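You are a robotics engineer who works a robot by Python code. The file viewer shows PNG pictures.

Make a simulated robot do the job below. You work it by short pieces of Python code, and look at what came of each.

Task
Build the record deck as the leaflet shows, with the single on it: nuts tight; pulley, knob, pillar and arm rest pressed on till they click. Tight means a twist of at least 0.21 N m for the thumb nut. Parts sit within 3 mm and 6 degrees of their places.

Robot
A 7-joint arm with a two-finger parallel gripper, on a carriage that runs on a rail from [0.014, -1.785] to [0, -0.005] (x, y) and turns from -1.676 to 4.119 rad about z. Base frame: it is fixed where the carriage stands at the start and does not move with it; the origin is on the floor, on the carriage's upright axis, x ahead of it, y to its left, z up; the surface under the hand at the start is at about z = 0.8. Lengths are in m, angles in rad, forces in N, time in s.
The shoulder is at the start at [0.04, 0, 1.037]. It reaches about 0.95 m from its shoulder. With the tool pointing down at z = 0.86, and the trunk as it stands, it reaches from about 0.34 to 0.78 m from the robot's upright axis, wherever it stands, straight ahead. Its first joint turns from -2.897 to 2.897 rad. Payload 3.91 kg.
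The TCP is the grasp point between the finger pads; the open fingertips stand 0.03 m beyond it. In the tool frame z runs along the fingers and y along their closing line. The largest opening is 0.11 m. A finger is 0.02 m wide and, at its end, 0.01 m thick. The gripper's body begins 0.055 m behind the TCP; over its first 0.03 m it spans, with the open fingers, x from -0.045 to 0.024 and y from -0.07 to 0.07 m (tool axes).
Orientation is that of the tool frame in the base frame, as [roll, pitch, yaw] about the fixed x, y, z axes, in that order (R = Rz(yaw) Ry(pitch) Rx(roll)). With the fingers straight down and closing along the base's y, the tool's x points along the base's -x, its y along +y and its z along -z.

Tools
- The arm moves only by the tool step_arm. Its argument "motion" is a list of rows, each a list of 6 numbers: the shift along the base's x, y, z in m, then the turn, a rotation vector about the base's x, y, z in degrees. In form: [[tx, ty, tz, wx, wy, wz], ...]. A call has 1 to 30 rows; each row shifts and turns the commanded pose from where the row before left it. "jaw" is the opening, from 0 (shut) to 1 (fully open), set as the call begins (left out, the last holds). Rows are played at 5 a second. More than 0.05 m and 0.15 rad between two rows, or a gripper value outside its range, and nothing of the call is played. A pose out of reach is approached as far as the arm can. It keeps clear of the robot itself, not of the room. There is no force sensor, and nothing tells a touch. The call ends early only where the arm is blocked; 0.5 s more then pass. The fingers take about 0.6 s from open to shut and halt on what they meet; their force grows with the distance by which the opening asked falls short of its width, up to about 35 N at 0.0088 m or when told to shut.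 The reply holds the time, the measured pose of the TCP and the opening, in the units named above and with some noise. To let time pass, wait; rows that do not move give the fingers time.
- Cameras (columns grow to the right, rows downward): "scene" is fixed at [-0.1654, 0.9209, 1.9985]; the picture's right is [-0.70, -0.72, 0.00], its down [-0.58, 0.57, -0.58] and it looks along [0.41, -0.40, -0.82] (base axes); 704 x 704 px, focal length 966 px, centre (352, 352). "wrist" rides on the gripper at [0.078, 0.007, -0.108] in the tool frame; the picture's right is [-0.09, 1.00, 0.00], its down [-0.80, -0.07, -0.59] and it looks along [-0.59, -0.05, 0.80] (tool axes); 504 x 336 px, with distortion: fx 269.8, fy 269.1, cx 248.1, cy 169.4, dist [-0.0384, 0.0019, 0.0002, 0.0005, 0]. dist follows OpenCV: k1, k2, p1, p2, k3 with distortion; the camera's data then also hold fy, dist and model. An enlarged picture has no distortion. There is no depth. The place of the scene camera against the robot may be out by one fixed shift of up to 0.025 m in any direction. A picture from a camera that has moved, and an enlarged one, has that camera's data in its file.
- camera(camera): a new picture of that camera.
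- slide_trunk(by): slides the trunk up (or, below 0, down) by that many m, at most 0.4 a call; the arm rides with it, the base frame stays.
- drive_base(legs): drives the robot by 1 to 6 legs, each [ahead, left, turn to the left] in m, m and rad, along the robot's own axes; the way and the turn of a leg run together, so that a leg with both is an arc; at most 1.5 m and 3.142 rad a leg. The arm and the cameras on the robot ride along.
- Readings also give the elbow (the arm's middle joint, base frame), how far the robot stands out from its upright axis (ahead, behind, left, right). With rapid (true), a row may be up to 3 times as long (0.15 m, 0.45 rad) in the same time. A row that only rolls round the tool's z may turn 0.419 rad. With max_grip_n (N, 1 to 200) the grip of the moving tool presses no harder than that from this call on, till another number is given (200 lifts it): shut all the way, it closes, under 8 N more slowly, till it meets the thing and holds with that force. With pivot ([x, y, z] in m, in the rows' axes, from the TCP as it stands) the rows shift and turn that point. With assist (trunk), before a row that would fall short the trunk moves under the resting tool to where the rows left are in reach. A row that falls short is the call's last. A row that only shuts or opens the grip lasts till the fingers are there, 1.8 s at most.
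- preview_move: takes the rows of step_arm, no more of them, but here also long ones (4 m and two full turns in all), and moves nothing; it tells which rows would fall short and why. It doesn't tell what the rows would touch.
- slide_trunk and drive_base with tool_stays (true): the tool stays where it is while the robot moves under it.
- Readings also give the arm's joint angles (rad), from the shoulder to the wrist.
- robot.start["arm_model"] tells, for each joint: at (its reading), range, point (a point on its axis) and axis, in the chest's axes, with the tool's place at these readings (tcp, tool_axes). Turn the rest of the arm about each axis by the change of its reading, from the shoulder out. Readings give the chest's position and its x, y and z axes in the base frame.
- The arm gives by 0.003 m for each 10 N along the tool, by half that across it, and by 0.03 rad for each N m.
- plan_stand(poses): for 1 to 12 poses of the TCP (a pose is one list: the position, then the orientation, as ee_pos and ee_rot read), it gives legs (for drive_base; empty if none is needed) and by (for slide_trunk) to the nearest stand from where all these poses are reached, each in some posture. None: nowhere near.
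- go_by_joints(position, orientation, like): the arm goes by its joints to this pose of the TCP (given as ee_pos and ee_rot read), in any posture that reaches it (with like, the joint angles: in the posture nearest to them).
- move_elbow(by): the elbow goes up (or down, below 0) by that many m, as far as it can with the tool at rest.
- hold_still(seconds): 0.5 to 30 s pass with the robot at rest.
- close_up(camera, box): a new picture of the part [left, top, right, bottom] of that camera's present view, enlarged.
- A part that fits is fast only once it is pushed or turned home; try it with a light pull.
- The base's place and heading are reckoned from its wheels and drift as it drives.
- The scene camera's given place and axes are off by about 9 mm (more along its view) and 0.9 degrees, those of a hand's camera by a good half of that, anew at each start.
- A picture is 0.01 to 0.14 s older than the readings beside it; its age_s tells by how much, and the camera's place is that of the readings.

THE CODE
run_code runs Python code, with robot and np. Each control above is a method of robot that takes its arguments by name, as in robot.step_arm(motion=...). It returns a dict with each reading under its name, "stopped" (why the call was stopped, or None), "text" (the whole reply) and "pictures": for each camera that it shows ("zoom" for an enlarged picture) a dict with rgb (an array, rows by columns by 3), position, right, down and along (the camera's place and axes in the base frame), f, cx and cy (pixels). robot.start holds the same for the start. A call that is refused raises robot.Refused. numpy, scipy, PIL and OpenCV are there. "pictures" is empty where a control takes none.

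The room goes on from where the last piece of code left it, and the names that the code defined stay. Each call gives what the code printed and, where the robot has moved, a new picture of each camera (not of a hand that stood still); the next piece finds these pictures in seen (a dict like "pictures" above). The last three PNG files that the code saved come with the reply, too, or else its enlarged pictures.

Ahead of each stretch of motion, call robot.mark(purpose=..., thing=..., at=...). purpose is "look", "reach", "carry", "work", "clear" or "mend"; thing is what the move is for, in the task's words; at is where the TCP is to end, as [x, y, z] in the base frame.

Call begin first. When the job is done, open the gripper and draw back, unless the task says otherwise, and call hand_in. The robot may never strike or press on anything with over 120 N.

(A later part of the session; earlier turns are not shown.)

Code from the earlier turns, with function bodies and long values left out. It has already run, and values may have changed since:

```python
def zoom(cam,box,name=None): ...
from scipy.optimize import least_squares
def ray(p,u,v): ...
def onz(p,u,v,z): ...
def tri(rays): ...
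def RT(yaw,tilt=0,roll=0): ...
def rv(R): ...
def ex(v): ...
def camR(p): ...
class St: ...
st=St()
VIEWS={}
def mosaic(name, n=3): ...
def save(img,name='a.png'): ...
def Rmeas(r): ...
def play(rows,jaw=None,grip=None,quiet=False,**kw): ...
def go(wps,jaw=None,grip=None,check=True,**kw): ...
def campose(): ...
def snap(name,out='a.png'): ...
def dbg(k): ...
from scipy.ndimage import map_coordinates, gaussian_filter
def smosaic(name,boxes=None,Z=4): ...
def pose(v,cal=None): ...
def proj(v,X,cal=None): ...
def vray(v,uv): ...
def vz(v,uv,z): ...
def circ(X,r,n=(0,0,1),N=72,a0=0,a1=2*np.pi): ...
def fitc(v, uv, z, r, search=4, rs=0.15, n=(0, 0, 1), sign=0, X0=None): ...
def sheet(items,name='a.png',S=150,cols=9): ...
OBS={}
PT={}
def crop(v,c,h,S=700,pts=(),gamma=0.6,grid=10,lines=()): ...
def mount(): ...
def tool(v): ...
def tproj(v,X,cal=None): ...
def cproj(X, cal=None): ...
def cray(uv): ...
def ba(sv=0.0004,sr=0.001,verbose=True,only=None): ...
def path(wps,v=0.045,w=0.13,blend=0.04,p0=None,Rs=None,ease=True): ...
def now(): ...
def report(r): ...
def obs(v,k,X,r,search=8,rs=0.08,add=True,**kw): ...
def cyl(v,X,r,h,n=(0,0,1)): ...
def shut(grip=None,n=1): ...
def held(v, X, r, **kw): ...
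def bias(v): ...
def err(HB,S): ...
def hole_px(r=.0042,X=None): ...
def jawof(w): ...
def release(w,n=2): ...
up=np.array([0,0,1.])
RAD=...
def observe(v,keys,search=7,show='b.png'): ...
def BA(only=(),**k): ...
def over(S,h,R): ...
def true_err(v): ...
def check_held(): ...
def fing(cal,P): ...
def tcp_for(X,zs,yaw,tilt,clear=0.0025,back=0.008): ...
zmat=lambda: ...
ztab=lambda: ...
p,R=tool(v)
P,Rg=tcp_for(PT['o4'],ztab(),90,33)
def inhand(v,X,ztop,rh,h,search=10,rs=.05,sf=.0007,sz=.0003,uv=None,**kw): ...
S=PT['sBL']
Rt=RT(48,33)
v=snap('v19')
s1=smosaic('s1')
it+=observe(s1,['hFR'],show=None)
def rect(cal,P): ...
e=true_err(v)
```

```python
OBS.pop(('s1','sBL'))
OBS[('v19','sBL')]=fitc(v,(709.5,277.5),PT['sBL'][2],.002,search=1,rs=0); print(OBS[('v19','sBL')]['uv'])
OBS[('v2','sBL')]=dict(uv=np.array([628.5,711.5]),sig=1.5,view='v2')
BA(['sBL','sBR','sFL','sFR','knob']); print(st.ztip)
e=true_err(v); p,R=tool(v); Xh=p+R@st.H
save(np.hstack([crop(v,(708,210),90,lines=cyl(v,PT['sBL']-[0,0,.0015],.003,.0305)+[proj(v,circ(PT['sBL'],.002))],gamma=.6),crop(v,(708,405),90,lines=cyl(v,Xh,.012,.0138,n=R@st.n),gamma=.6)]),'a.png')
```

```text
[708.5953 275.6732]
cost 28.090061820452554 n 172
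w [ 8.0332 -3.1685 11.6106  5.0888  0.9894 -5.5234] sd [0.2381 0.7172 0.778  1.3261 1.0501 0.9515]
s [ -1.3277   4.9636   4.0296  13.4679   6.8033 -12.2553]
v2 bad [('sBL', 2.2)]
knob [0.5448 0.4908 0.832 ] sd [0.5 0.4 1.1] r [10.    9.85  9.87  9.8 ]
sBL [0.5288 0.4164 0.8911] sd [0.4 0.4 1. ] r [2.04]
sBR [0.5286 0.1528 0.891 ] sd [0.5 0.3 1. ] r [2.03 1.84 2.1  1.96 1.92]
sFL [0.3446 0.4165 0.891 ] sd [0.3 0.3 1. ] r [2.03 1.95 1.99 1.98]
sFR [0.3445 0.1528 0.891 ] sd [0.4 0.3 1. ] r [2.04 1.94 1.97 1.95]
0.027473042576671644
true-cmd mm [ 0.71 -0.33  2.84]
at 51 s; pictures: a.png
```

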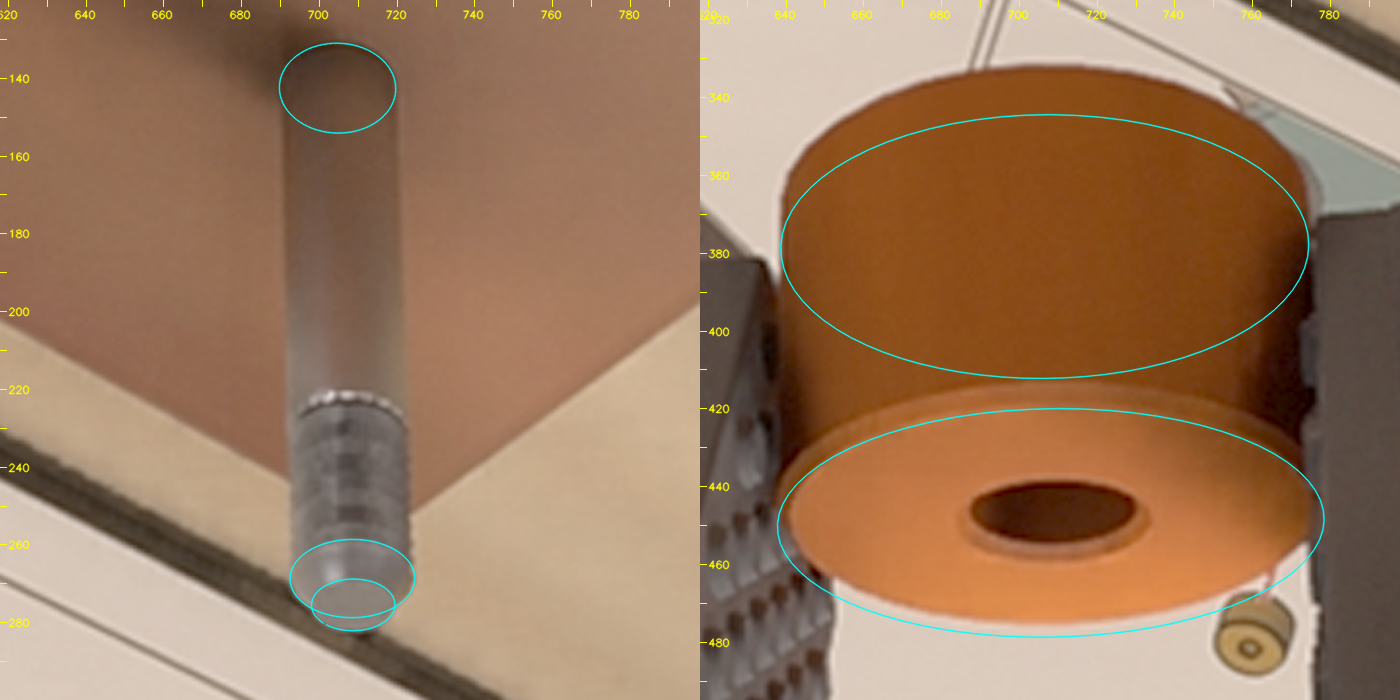

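```python
def edges(v,P,Nn,rng=5,sg=0.9,pol=None):
    if '_g' not in v: v['_g']=np.sqrt(v['rgb'].astype(np.float32)+4)
    t=np.arange(-rng-3,rng+3.01,.25); T=np.c_[-Nn[:,1],Nn[:,0]]
    Q=P[:,None,None]+t[None,:,None,None]*Nn[:,None,None]+np.array([-1,0,1.])[None,None,:,None]*T[:,None,None]
    pr=np.stack([map_coordinates(v['_g'][...,k],[Q[...,1],Q[...,0]],order=1).mean(-1) for k in range(3)],-1)
    from scipy.ndimage import gaussian_filter1d
    g=gaussian_filter1d(pr,sg*4,axis=1,order=1)*4
    a=np.linalg.norm(g,axis=-1) if pol is None else pol*g.sum(-1)/1.7
    a[:,:12]=0; a[:,-12:]=0
    i=a.argmax(1); return t[i],a.max(1)
def fitmodel(v,curves,x0,prior,rngs=(8,4,2.5,2),amin=0.15,show=None):
    # curves(x) -> list of 3D polylines (or (view,polyline)); edge fit
    x=np.array(x0,float)
    def pj(x): return [(c[0],proj(c[0],c[1])) if isinstance(c,tuple) else (v,proj(v,c)) for c in curves(x)]
    for rng in rngs:
        tg=[]
        for vv,P in pj(x):
            T=np.gradient(P,axis=0); Nn=np.c_[T[:,1],-T[:,0]]; Nn/=np.linalg.norm(Nn,axis=1)[:,None]
            d,a=edges(vv,P,Nn,rng); tg.append((P+d[:,None]*Nn,Nn,a>amin))
        res=lambda x:np.concatenate([(((P-Q)*Nn).sum(1)*m)/.5 for (_,P),(Q,Nn,m) in zip(pj(x),tg)]+[np.atleast_1d(prior(x))])
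        s=least_squares(res,x,x_scale=1e-3,loss='cauchy',f_scale=1.); x=s.x
    st.fit=dict(tg=tg,lines=pj(x)); r=s.fun[:sum(len(t[0]) for t in tg)]*.5
    print('edge med px',np.round(np.median(np.abs(r)),2),'inl',np.round((np.abs(r)<1).mean(),2),'sd',np.round(np.sqrt(np.diag(np.linalg.pinv(s.jac.T@s.jac)))*1e3,2))
    return x
def arc(v,X,r,n,a0,a1,N=24):
    # angles from the side that faces the camera
    n=np.array(n,float); n/=np.linalg.norm(n); o=pose(v)[0]; a=(o-X)-((o-X)@n)*n; a/=np.linalg.norm(a); b=np.cross(n,a)
    t=np.radians(np.linspace(a0,a1,N)); return np.asarray(X)+r*(np.outer(np.cos(t),a)+np.outer(np.sin(t),b))
inhand(VIEWS['v18'],PT['o4'],PT['o4'][2]+.0005,.0042,.015,rs=.03,search=6)
p,R=tool(v); Xh=p+R@st.H; n=R@st.n
def cv_(x):
    nn=ex([x[3],x[4],0])@n; X=x[:3]
    return [arc(v,X-(x[5]-.0005)*nn,.012,nn,-82,82,40),arc(v,X-.0001*nn,.0116,nn,125,235),arc(v,X-.0006*nn,.012,nn,-60,60),arc(v,X,.0042,nn,-60,60,10)]
x=fitmodel(v,cv_,np.r_[Xh,0,0,.015],lambda x:np.r_[x[3:5]/.03,(x[5]-.015)/.001],rngs=(5,3,2,1.5))
print((x[:3]-Xh)*1e3,x[3:])
save(crop(v,(708,405),90,lines=[l for _,l in st.fit['lines']],gamma=.6),'a.png')
```

```text
held [708.8857 449.4204] r 4.28 moved mm [ 0.6 -0.3  0.4] H [-0.0006 -0.0003  0.0199] n [-0.5454 -0.0023 -0.8382]
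edge med px 0.22 inl 0.98 sd [0.25 0.22 0.16 2.34 2.24 0.08]
[ 0.2023  0.1389 -0.2404] [ 0.0063 -0.0075  0.0162]
at 51 s; pictures: a.png
```

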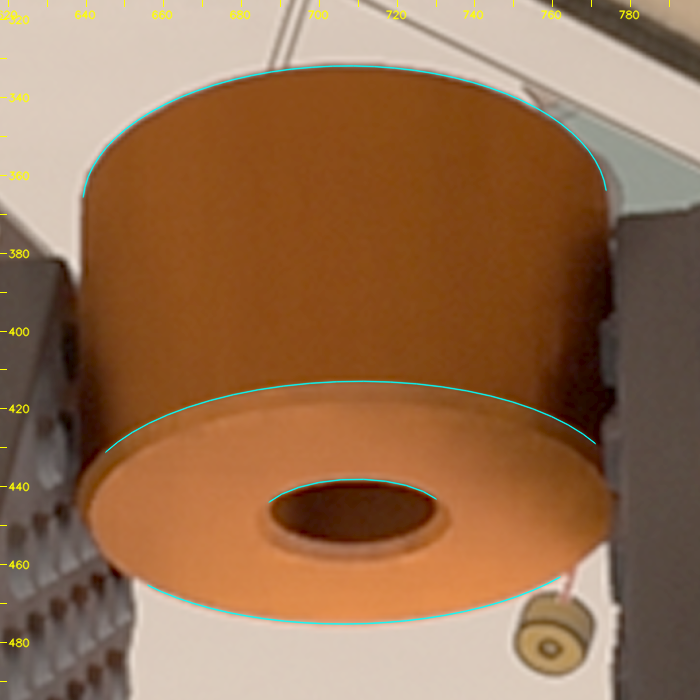

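```python
zmat=lambda: PT['o1'][2]-.0155
ztab=lambda: PT['o4'][2]-.0155
st.H=R.T@((x[:3]+Xh)/2-p); st.HB=st.H-.016*st.n
e=true_err(v); S=PT['sBL']
r=go([(over(S,.006,Rt)-0.6*e,Rt,.008),(over(S,-.005,Rt)-0.6*e,Rt,0.004)],blend=.003)
d,lag=check_held()
if lag<0.004 and d<4:
    r=go([(over(S,-.0318,Rt)-0.5*e,Rt)],v=0.008)
v=snap('v20')
```

```text
true-cmd mm [ 0.71 -0.33  2.84]
t 52.8 cmd [0.5205 0.4083 0.9168] cam-cmd [ 1.6 -1.1  1.4] ee-cmd [ 0.1 -1.   2.4] rot [ 6.1 -3.9  2.1] gap 0.0227 q [-0.564, 0.606, 0.143, 1.792, 0.117, 0.175, -0.291] chest 1.0375
slip px [ 0.024  -0.1232] lag mm 1.9107789795455021
t 54.3 cmd [0.5206 0.4083 0.8903] cam-cmd [0.7 0.5 2.2] ee-cmd [-1.2 -0.1  2.6] rot [ 4.6 -1.9  2.6] gap 0.0227 q [-0.564, 0.654, 0.147, 1.799, 0.113, 0.12, -0.293] chest 1.0375
at 54 s; pictures: scene, wrist, a.png
```

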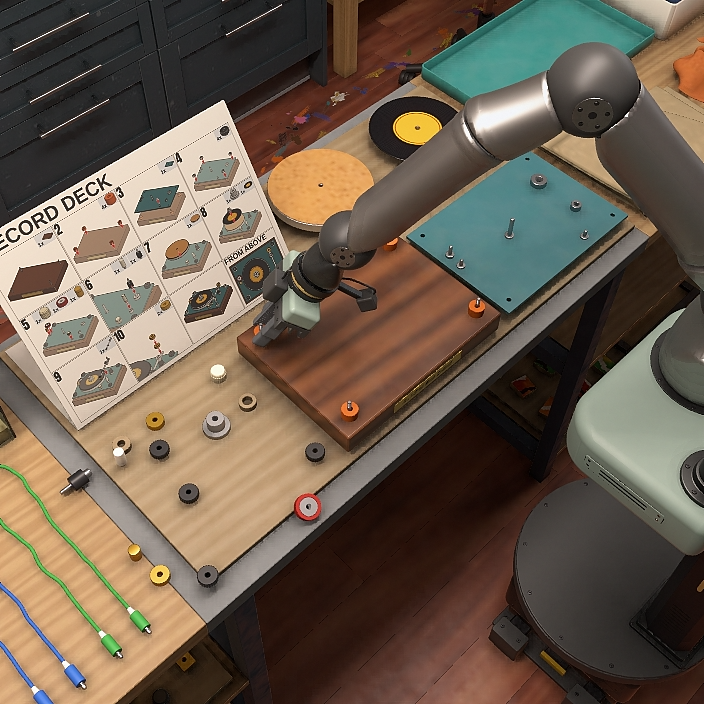

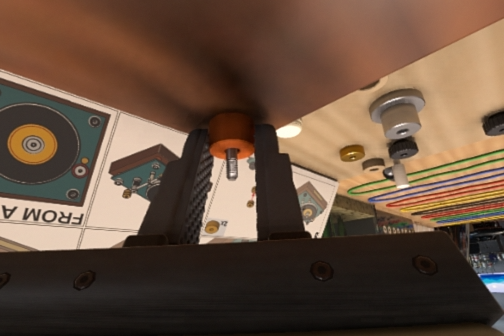

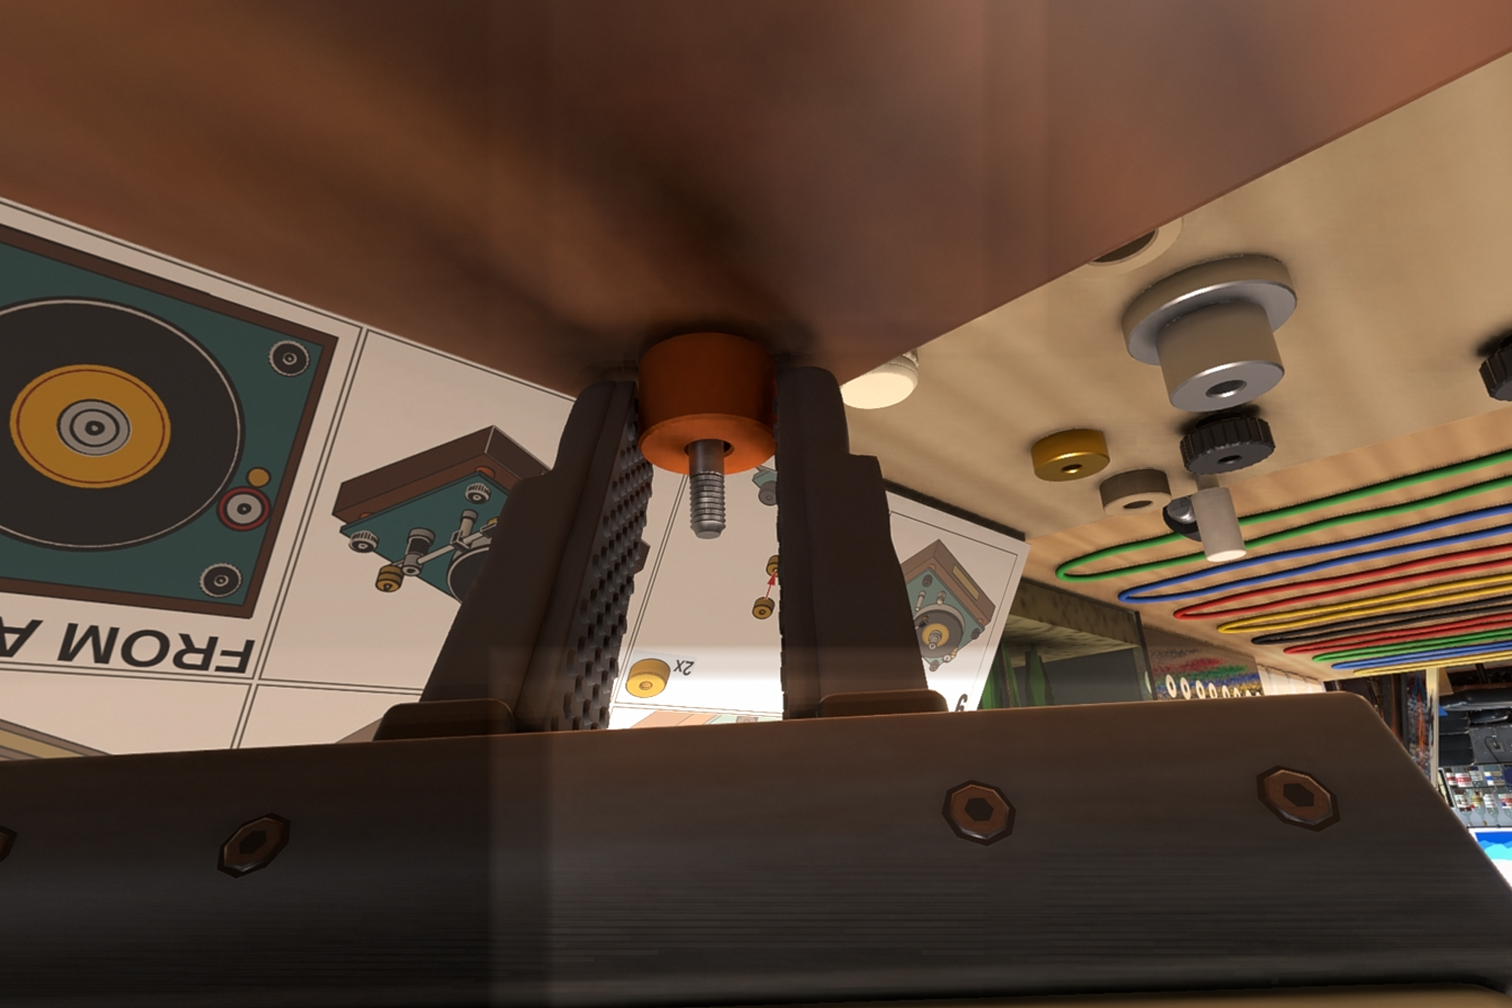

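```python
it=observe(v,['sBL','ringR','rest'],search=8); OBS[('v20','rest')]['sig']=1.5
robot.mark(purpose='clear',thing='orange spacer',at=list(st.p+[0,0,.06]))
release(0.036)
S=PT['spindle']
robot.mark(purpose='reach',thing='deck plate',at=[S[0],S[1],0.871])
r=go([(st.p+0.055*up,st.R,0.03),((0.47,0.25,0.975),RT(25,15)),((S[0],S[1]+0.01,0.975),RT(0)),((S[0],S[1],0.945),RT(0),0.025)])
v=snap('v21')
```

```text
t 58.3 cmd [ 0.4234 -0.0201  0.945 ] cam-cmd [-0.8  0.  -0.4] ee-cmd [-1.2  0.7  0.3] rot [-0.8  0.4 -1.8] gap 0.0359 q [-0.305, 0.237, -0.394, 2.215, 0.14, 0.712, -0.183] chest 1.0375
at 58 s; pictures: scene, wrist, b.png, a.png
```

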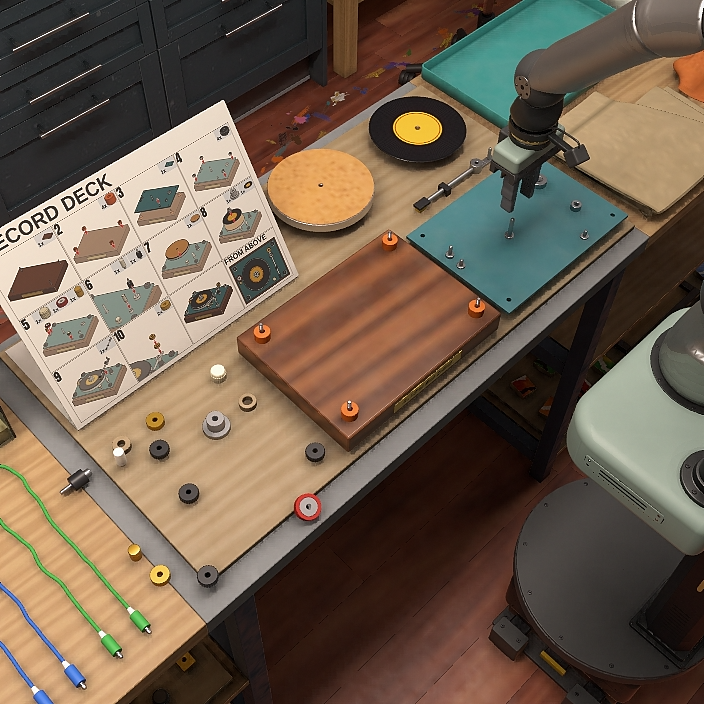

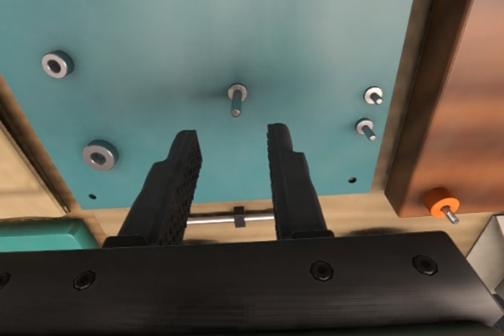

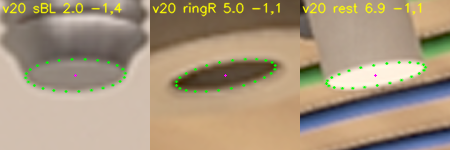

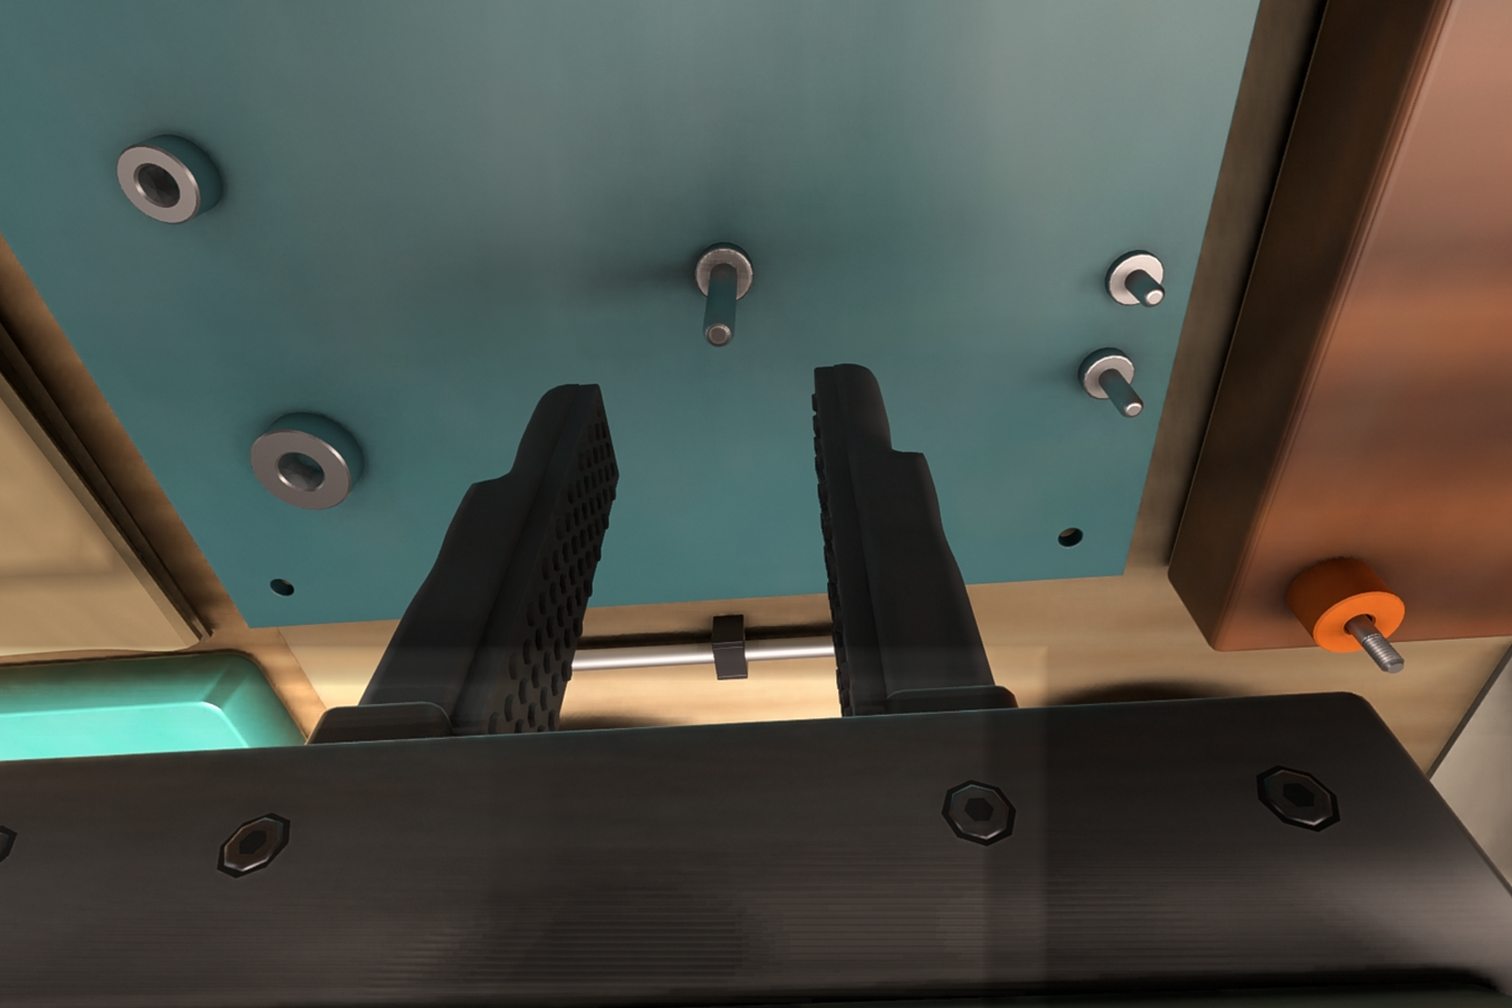

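```python
RAD.update(sockP=.0138,sockR=.0093,cS=.0078,cI=.0068,cP=.0068,cK=.0068,pinK=.0019)
it=observe(v,['spindle','pinI','pinP','hBL','hBR','sockP','sBR'],search=6,show=None)
zp=PT['hBL'][2]
def addf(v,k,uv,z,r=None,search=3,rs=.08,sig=None):
    f=fitc(v,uv,z,RAD[k] if r is None else r,search=search,rs=rs); OBS[(v['name'],k)]=f
    if sig: f['sig']=sig
    return (f"{v['name']} {k} {f['r']*1e3:.1f}",f)
it+=[addf(v,'sockR',(158,185),zp+.010),addf(s1,'sockR',(4*576.3,4*204.3),zp+.01),addf(v,'cS',(724,276),zp+.004),addf(v,'cI',(1108,379),zp+.005),addf(v,'cP',(1136,281),zp+.003)]
v1=VIEWS['v1']; v7=VIEWS['v7']
it+=[addf(v1,'cS',(224,201),zp+.004),addf(v7,'cI',(405,606),zp+.005),addf(v7,'cP',(419,537),zp+.003),addf(s1,'cS',(4*509.4,4*234.9),zp+.004),addf(s1,'cI',(4*449.9,4*254.2),zp+.005),addf(s1,'cP',(4*461,4*265),zp+.003),addf(s1,'cK',(4*584.5,4*235.8),zp+.003),addf(s1,'pinK',(4*585.8,4*230.5),zp+.017)]
sheet(it,'b.png',cols=10)
def rect(cal,P):
    r=[]
    for a in 'sh':
        if a+'BL' in P and a+'FR' in P:
            BL,FR,BR,FL=[P[a+k] for k in('BL','FR','BR','FL')]
            r+=list((BL+FR-BR-FL)/.0001)+[(BR-FR)@(FL-FR)/.26/.0001,(BR[2]-FR[2])/.0001,(FL[2]-FR[2])/.0001]
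    if 'hFR' in P: r+=[(np.linalg.norm(P['hBR']-P['hFR'])-np.linalg.norm(P['sBR']-P['sFR']))/.0001,(np.linalg.norm(P['hFL']-P['hFR'])-np.linalg.norm(P['sFL']-P['sFR']))/.0001]
    return np.array(r)
OBS[('s0','hFR')]=dict(OBS[('s1','hFR')],view='s0',sig=3.)
EXTRA=[fing,rect]
BA(['sBL','sBR','sFL','sFR','hBL','hBR','hFL','hFR','spindle','sockP','sockR','pinI','pinP','cS','cI','cP']); print(st.ztip)
```

```text
cost 51.906972411984015 n 211
w [ 8.0235 -3.088  11.4882  5.1547  0.9894 -5.4255] sd [0.2226 0.6564 0.707  1.1688 0.9364 0.8498]
s [ -2.5361   4.7697   3.832   13.4649   7.6871 -12.7538]
v2 bad [('sBL', 2.3)]
v21 bad [('sBR', 5.9)]
cI [0.4606 0.0821 0.8417] sd [0.5 0.3 1. ] r [6.55 6.87 6.57]
cP [0.4339 0.0852 0.8396] sd [0.4 0.3 1. ] r [6.62 6.62 6.6 ]
cS [ 0.4236 -0.0203  0.8405] sd [0.5 0.4 1.1] r [7.15 7.2  7.2 ]
hBL [0.5206 0.0817 0.8369] sd [0.5 0.3 1. ] r [3.76 3.67 3.9  3.91 3.85 3.77]
hBR [ 0.5204 -0.1821  0.8369] sd [0.6 0.5 1. ] r [3.7  3.8  3.73]
hFL [0.3366 0.0818 0.8369] sd [0.4 0.3 1. ] r [3.91 3.85 3.9  3.91]
hFR [ 0.3364 -0.182   0.8369] sd [0.5 0.5 1. ] r [3.83 3.83]
pinI [0.4605 0.0822 0.8595] sd [0.4 0.3 1. ] r [1.84 1.87 1.9  1.86 1.84 1.85]
pinP [0.4338 0.0853 0.8515] sd [0.4 0.3 1. ] r [1.77 1.87 1.88 1.92 2.06 1.85 1.83]
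sBL [0.5286 0.4164 0.8913] sd [0.4 0.4 0.9] r [2.04 1.95]
sBR [0.5285 0.1527 0.8913] sd [0.4 0.3 0.9] r [2.02 1.84 2.1  1.96 1.92 1.61]
sFL [0.3447 0.4165 0.8913] sd [0.3 0.3 0.9] r [2.03 1.95 1.98 1.98]
sFR [0.3445 0.1527 0.8913] sd [0.3 0.3 0.9] r [2.04 1.94 1.97 1.95]
sockP [ 0.4685 -0.1483  0.8472] sd [0.6 0.6 1.2] r [13.5  13.96 14.01]
sockR [ 0.3886 -0.1483  0.8475] sd [0.6 1.1 1.6] r [8.41 8.79]
spindle [ 0.4234 -0.0201  0.8766] sd [0.5 0.4 1. ] r [2.32 2.5  2.39 2.34]
0.027345374892243295
at 58 s; pictures: b.png
```

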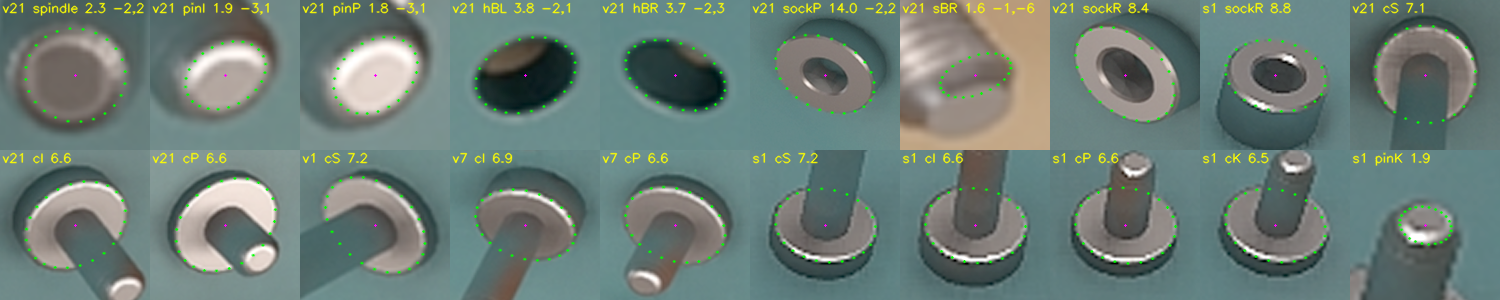

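```python
OBS.pop(('v21','sBR')); BA([])
PC=(PT['hBL']+PT['hBR']+PT['hFL']+PT['hFR'])/4
PT['cK']=vz(s1,OBS[('s1','cK')]['uv'],PT['cP'][2]); PT['pinK']=np.r_[PT['cK'][:2],PT['pinP'][2]]; print(proj(s1,PT['pinK'])-OBS[('s1','pinK')]['uv'])
PM={k:PT[k]-PC for k in['hBL','hBR','hFL','hFR','spindle','sockP','sockR','pinI','pinP','pinK','cS','cI','cP','cK']}
for k in PM: print(k,np.round(PM[k]*1e3,1))
for uv in[(246,627),(1124,574)]: print('corner',(vz(v,uv,PC[2])-PC)*1e3)
p,R=tool(v); e=p-st.p; print(e*1e3)
S=(PT['spindle']+PT['cS'])/2
P=np.array([S[0],S[1],PT['cS'][2]+.0018+st.ztip])
r=go([(P-0.5*e,RT(0))],v=0.02,jaw=jawof(.026))
v=snap('v22')
```

```text
cost 33.00447756318895 n 209
w [ 7.9928 -3.1234 11.5123  5.132   1.1674 -5.43  ] sd [0.2255 0.6573 0.705  1.1929 0.9604 0.8433]
s [ -2.1044   4.5289   3.5117  13.2687   7.3903 -12.7149]
v2 bad [('sBL', 2.4)]
[-0.3593  0.1811]
hBL [ 92.1 131.8  -0. ]
hBR [  91.9 -131.9   -0. ]
hFL [-91.9 131.9   0. ]
hFR [ -92.1 -131.8    0. ]
spindle [-5.1 30.1 39.6]
sockP [ 40.  -98.   10.4]
sockR [-39.7 -98.5  10.2]
pinI [ 31.9 132.4  22.5]
pinP [  5.2 135.4  14.5]
pinK [-90.1 -57.9  14.5]
cS [-5.  29.9  3.5]
cI [ 32.  132.3   4.8]
cP [  5.3 135.3   2.6]
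cK [-90.1 -57.9   2.6]
corner [ 109.3409 -152.6855    0.    ]
corner [109.7468 152.1209   0.    ]
[-1.0157  0.4906 -0.5968]
t 59.9 cmd [ 0.4239 -0.0204  0.87  ] cam-cmd [-0.8  0.6  0.5] ee-cmd [-0.4  0.2  0.8] rot [ 2.3  1.1 -2. ] gap 0.026 q [-0.258, 0.41, -0.351, 2.257, 0.283, 0.515, -0.312] chest 1.0377
at 60 s; pictures: scene, wrist, a.png
```

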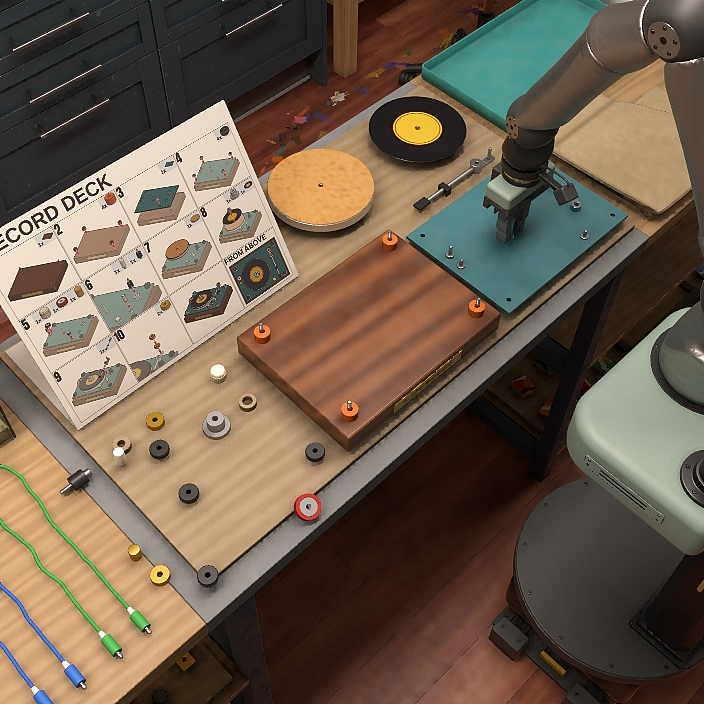

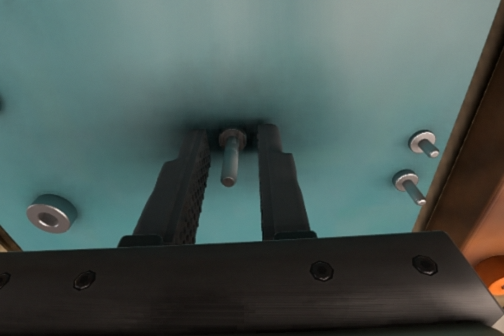

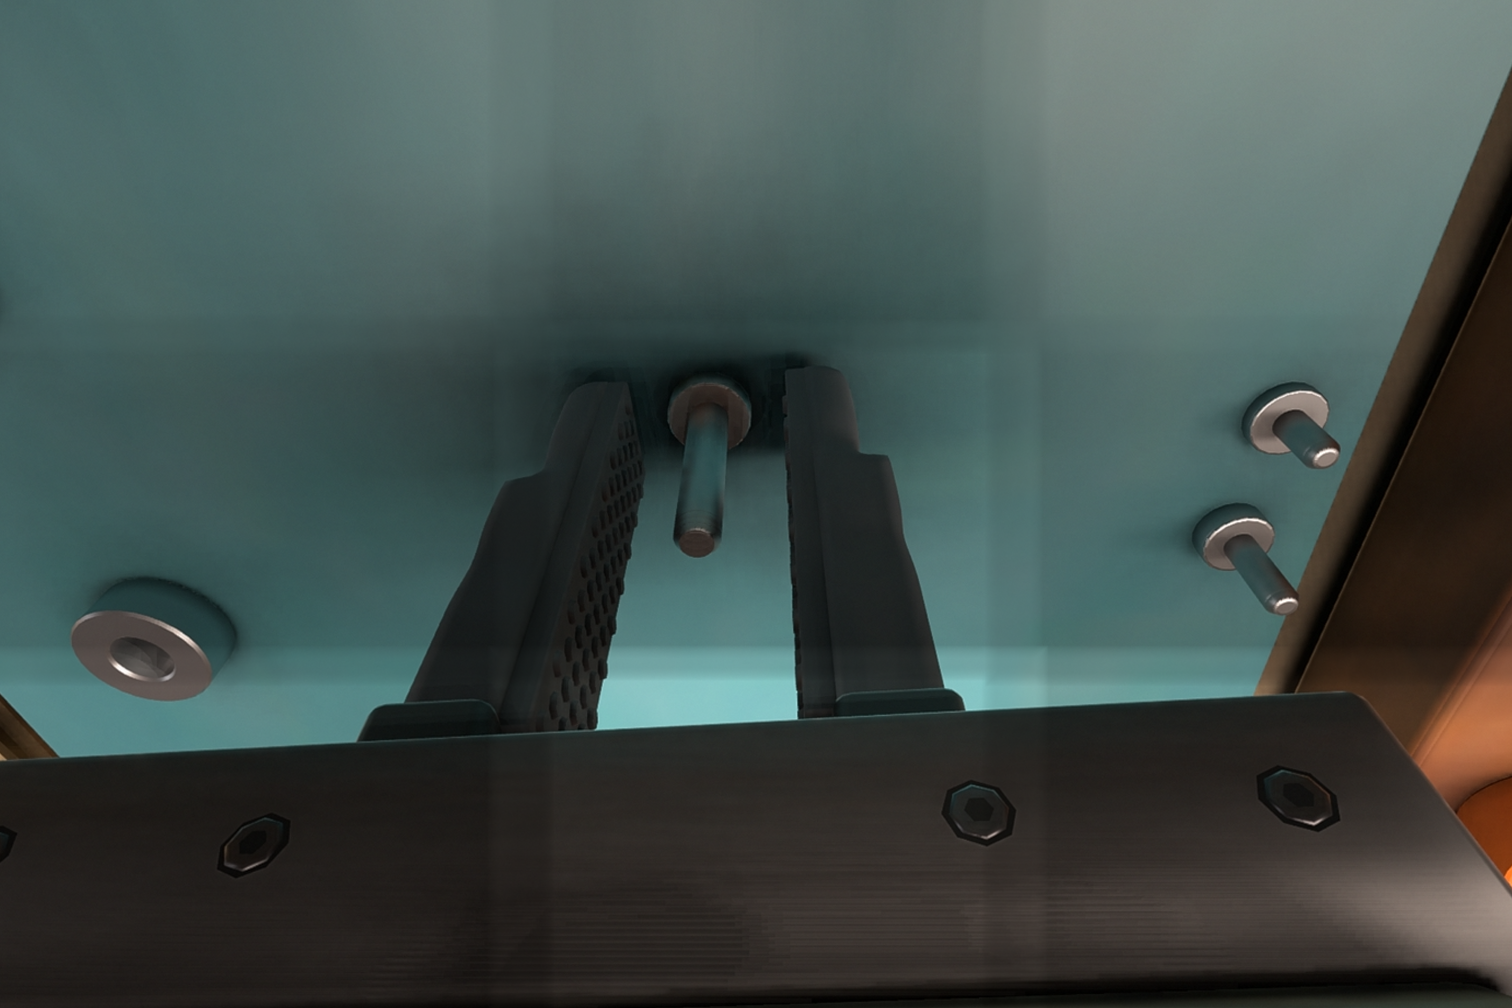

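```python
RAD.update(cS=.0072,cI=.0066,cP=.0066,cK=.0066,sockR=.0086)
it=observe(v,['spindle','pinI','pinP','cI','cP','cS','sockP'],search=5,show=None); BA(['spindle'])
PC=(PT['hBL']+PT['hBR']+PT['hFL']+PT['hFR'])/4
for k in['spindle','sockP','sockR','pinI','pinP','cS','cI','cP']: PM[k]=PT[k]-PC
r=shut(200)
robot.mark(purpose='carry',thing='deck plate',at=[0.4315,0.3145,0.912])
r=go([(st.p+0.035*up,RT(0))],v=0.008)
v=snap('v23')
sheet(it,'b.png')
```

```text
cost 36.48787958604352 n 223
w [ 8.0762 -3.1085 11.4501  5.1104  0.6995 -5.57  ] sd [0.221  0.6494 0.6985 1.1608 0.9262 0.7945]
s [ -1.7404   4.2908   3.2227  13.14     7.1866 -12.639 ]
v2 bad [('sBL', 2.4)]
spindle [ 0.4233 -0.0202  0.8768] sd [0.4 0.3 1. ] r [2.32 2.5  2.39 2.34 2.54]
t 60.4 cmd [ 0.4239 -0.0204  0.87  ] cam-cmd [-0.9  0.5  0.4] ee-cmd [-0.5 -0.   0.6] rot [ 2.   0.8 -2.3] gap 0.0071 q [-0.258, 0.41, -0.351, 2.258, 0.283, 0.515, -0.312] chest 1.0377
t 62.3 cmd [ 0.4239 -0.0204  0.905 ] cam-cmd [-1.1 -1.5  1. ] ee-cmd [-0.7 -1.9  1.8] rot [ 0.5 -1.5 -0.9] gap 0.0071 q [-0.291, 0.328, -0.391, 2.243, 0.22, 0.602, -0.262] chest 1.0377
at 62 s; pictures: scene, wrist, a.png, b.png
```

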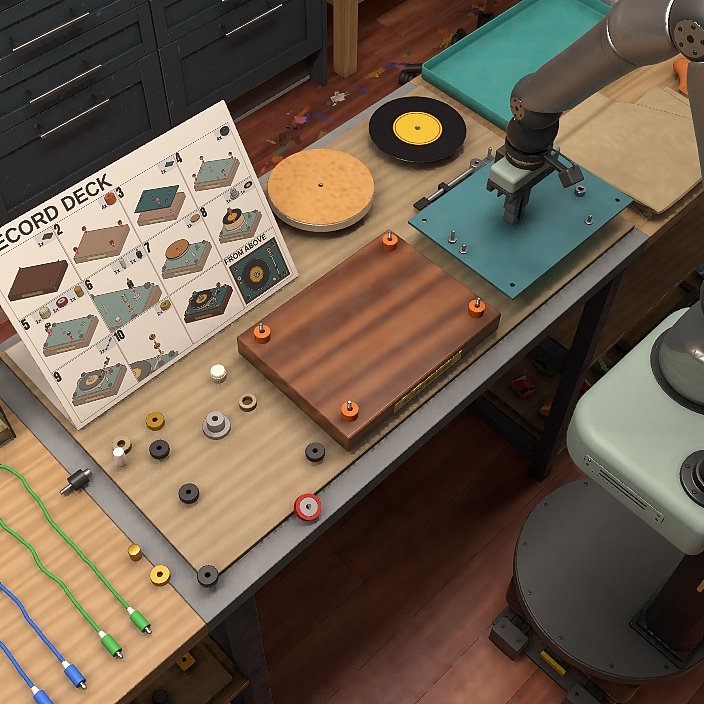

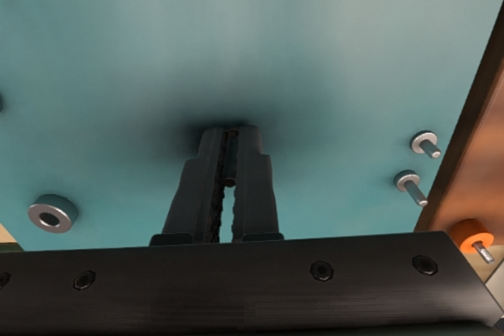

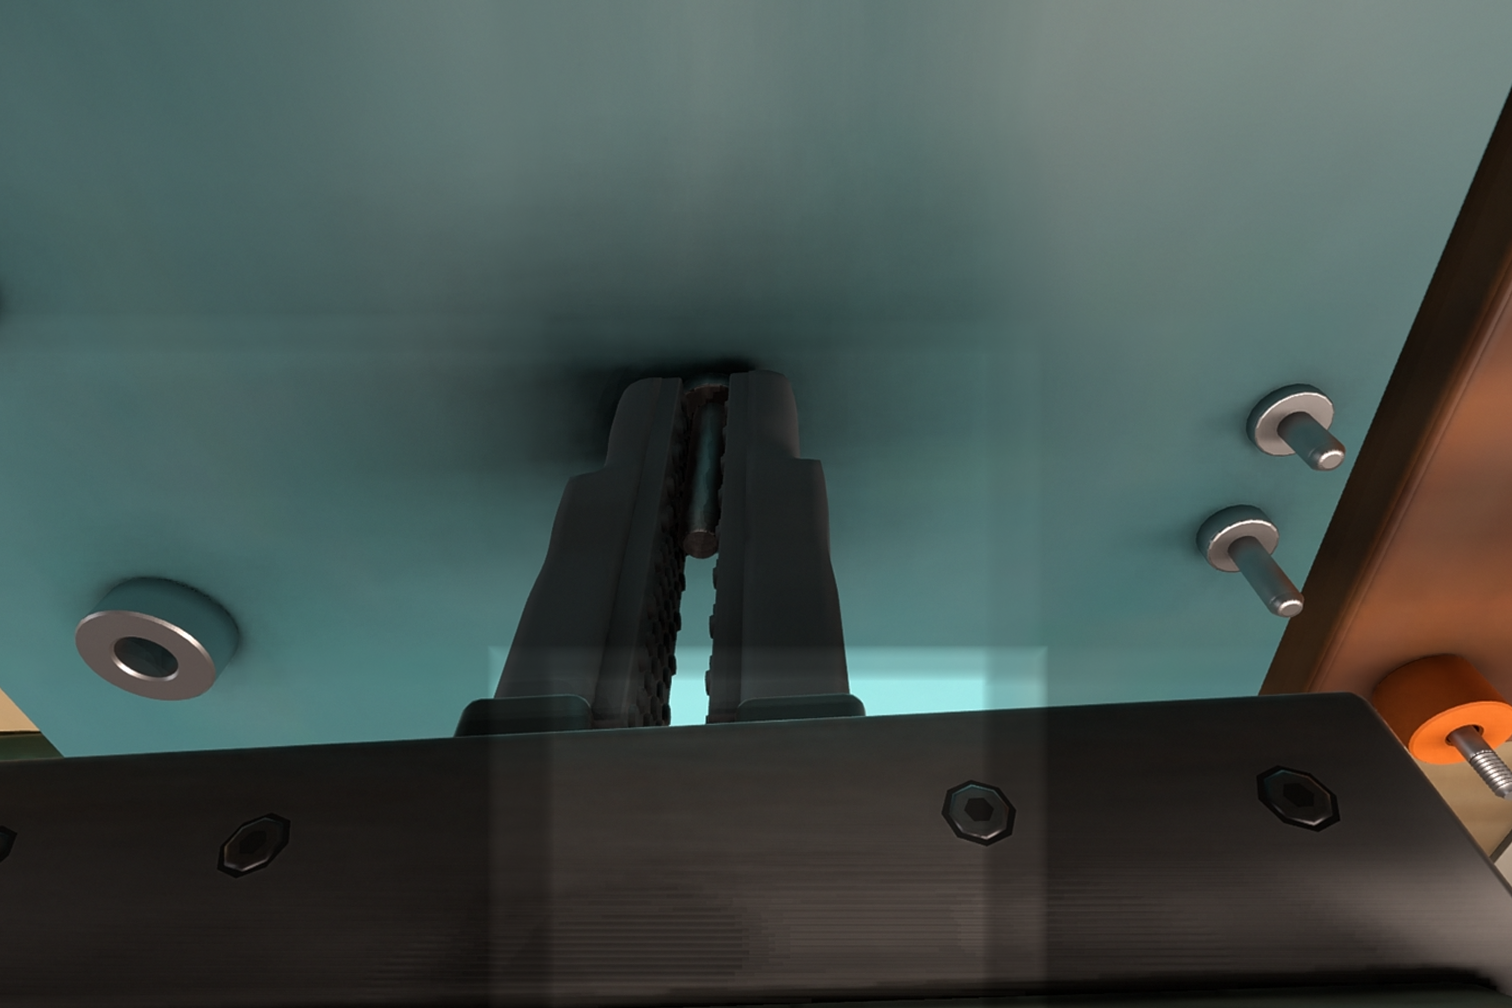

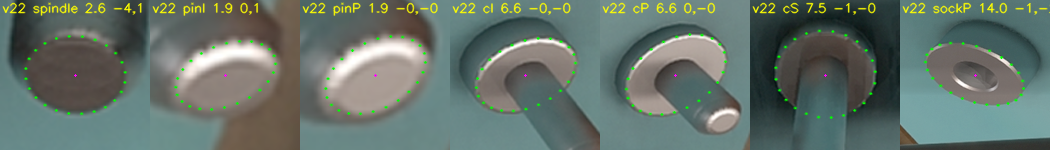

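```python
def plate_fit(v,keys,T0,sv=None,skeys=(),show='b.png'):
    # T0=(origin,R) guess of plate in the world; wrist view v, scene view sv
    o,Rp=T0; it=[]; ob=[]
    for vv,ks in((v,keys),(sv,skeys)):
        for k in ks:
            X=o+Rp@PM[k]; f=fitc(vv,None,None,RAD[k],X0=X,search=8 if vv is v else 6,rs=.04,n=Rp[:,2]); it.append((f"{vv['name']} {k} %.0f,%.0f"%tuple(f['uv']-proj(vv,X)),f)); ob.append((vv,k,f['uv']))
    if show: sheet(it,show)
    return ob
def plate_solve(ob,T0):
    o,Rp=T0
    s=least_squares(lambda x:np.r_[np.concatenate([(proj(vv,o+x[:3]+ex(x[3:])@Rp@PM[k])-uv)/.5 for vv,k,uv in ob]),x[:3]/.003,x[3:]/.01],np.zeros(6),x_scale=1e-3,loss='soft_l1')
    x=s.x; print('plate delta mm,mrad',np.round(x*1e3,2),'sd',np.round(np.sqrt(np.diag(np.linalg.inv(s.jac.T@s.jac)))*1e3,2),'res',np.round(s.fun[:-6]*.5,1))
    return o+x[:3],ex(x[3:])@Rp
p2,R2=tool(VIEWS['v22']); Tt=(R2.T@(PC-p2),R2.T)
p,R=tool(v); T0=(p+R@Tt[0],R@Tt[1])
WK=['pinI','pinP','cI','cP','sockP','spindle']
ob=plate_fit(v,WK,T0); o,Rp=plate_solve(ob,T0); Tt=(R.T@(o-p),R.T@Rp); print(Tt[0],rv(RT(0)@Tt[1]))
SC=(PT['sBL']+PT['sBR']+PT['sFL']+PT['sFR'])/4
yaw_s=np.arctan2(*( (PT['sBL']+PT['sBR']-PT['sFL']-PT['sFR'])[[1,0]])); yaw_h=np.arctan2(*((PM['hBL']+PM['hBR']-PM['hFL']-PM['hFR'])[[1,0]])); print(SC,yaw_s,yaw_h)
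Rgoal=ex([0,0,yaw_s-yaw_h])
def plate_over(h):
    # tool pose with the plate's underside h above the stud tips
    R=Rgoal@Tt[1].T; return SC+(h+.004)*up-R@Tt[0],R
print(plate_over(.003))
P1,R1=plate_over(.018)
r=go([((st.p[0],st.p[1],P1[2]+.004),st.R,0.015),(P1+[0,0,.002],R1,0.03),(plate_over(.004)[0],R1,0.006)],blend=.015)
v=snap('v24'); s2=smosaic('s2',[(x,y) for y in(180,320) for x in(220,370)])
save(s2['rgb'][740:1900,900:2100],'c.png')
```

```text
plate delta mm,mrad [ 0.21  0.64  0.05  3.76 -0.69 -0.12] sd [0.09 0.06 0.08 0.71 2.08 0.68] res [-0.  -0.8  0.2  0.7  0.1 -0.5 -0.1  0.6 -0.   0.1 -0.1 -0.2]
[-0.0054 -0.0301  0.0332] [ 0.0023 -0.0014  0.0021]
[0.4365 0.2845 0.8914] -0.0004957577805175123 -0.0005799959574078566
(array([0.4312, 0.3147, 0.9315]), array([[-1.    ,  0.002 , -0.0014],
       [ 0.002 ,  1.    , -0.0023],
       [ 0.0014, -0.0023, -1.    ]]))
t 66.3 cmd [0.4312 0.3147 0.9325] cam-cmd [-0.6  1.4 -0.1] ee-cmd [-0.   1.  -0.1] rot [ 4.3 -1.8 -0. ] gap 0.0071 q [-0.855, 0.499, -0.223, 1.829, 0.145, 0.827, 0.562] chest 1.0377
at 66 s; pictures: scene, wrist, b.png, a.png, c.png
```

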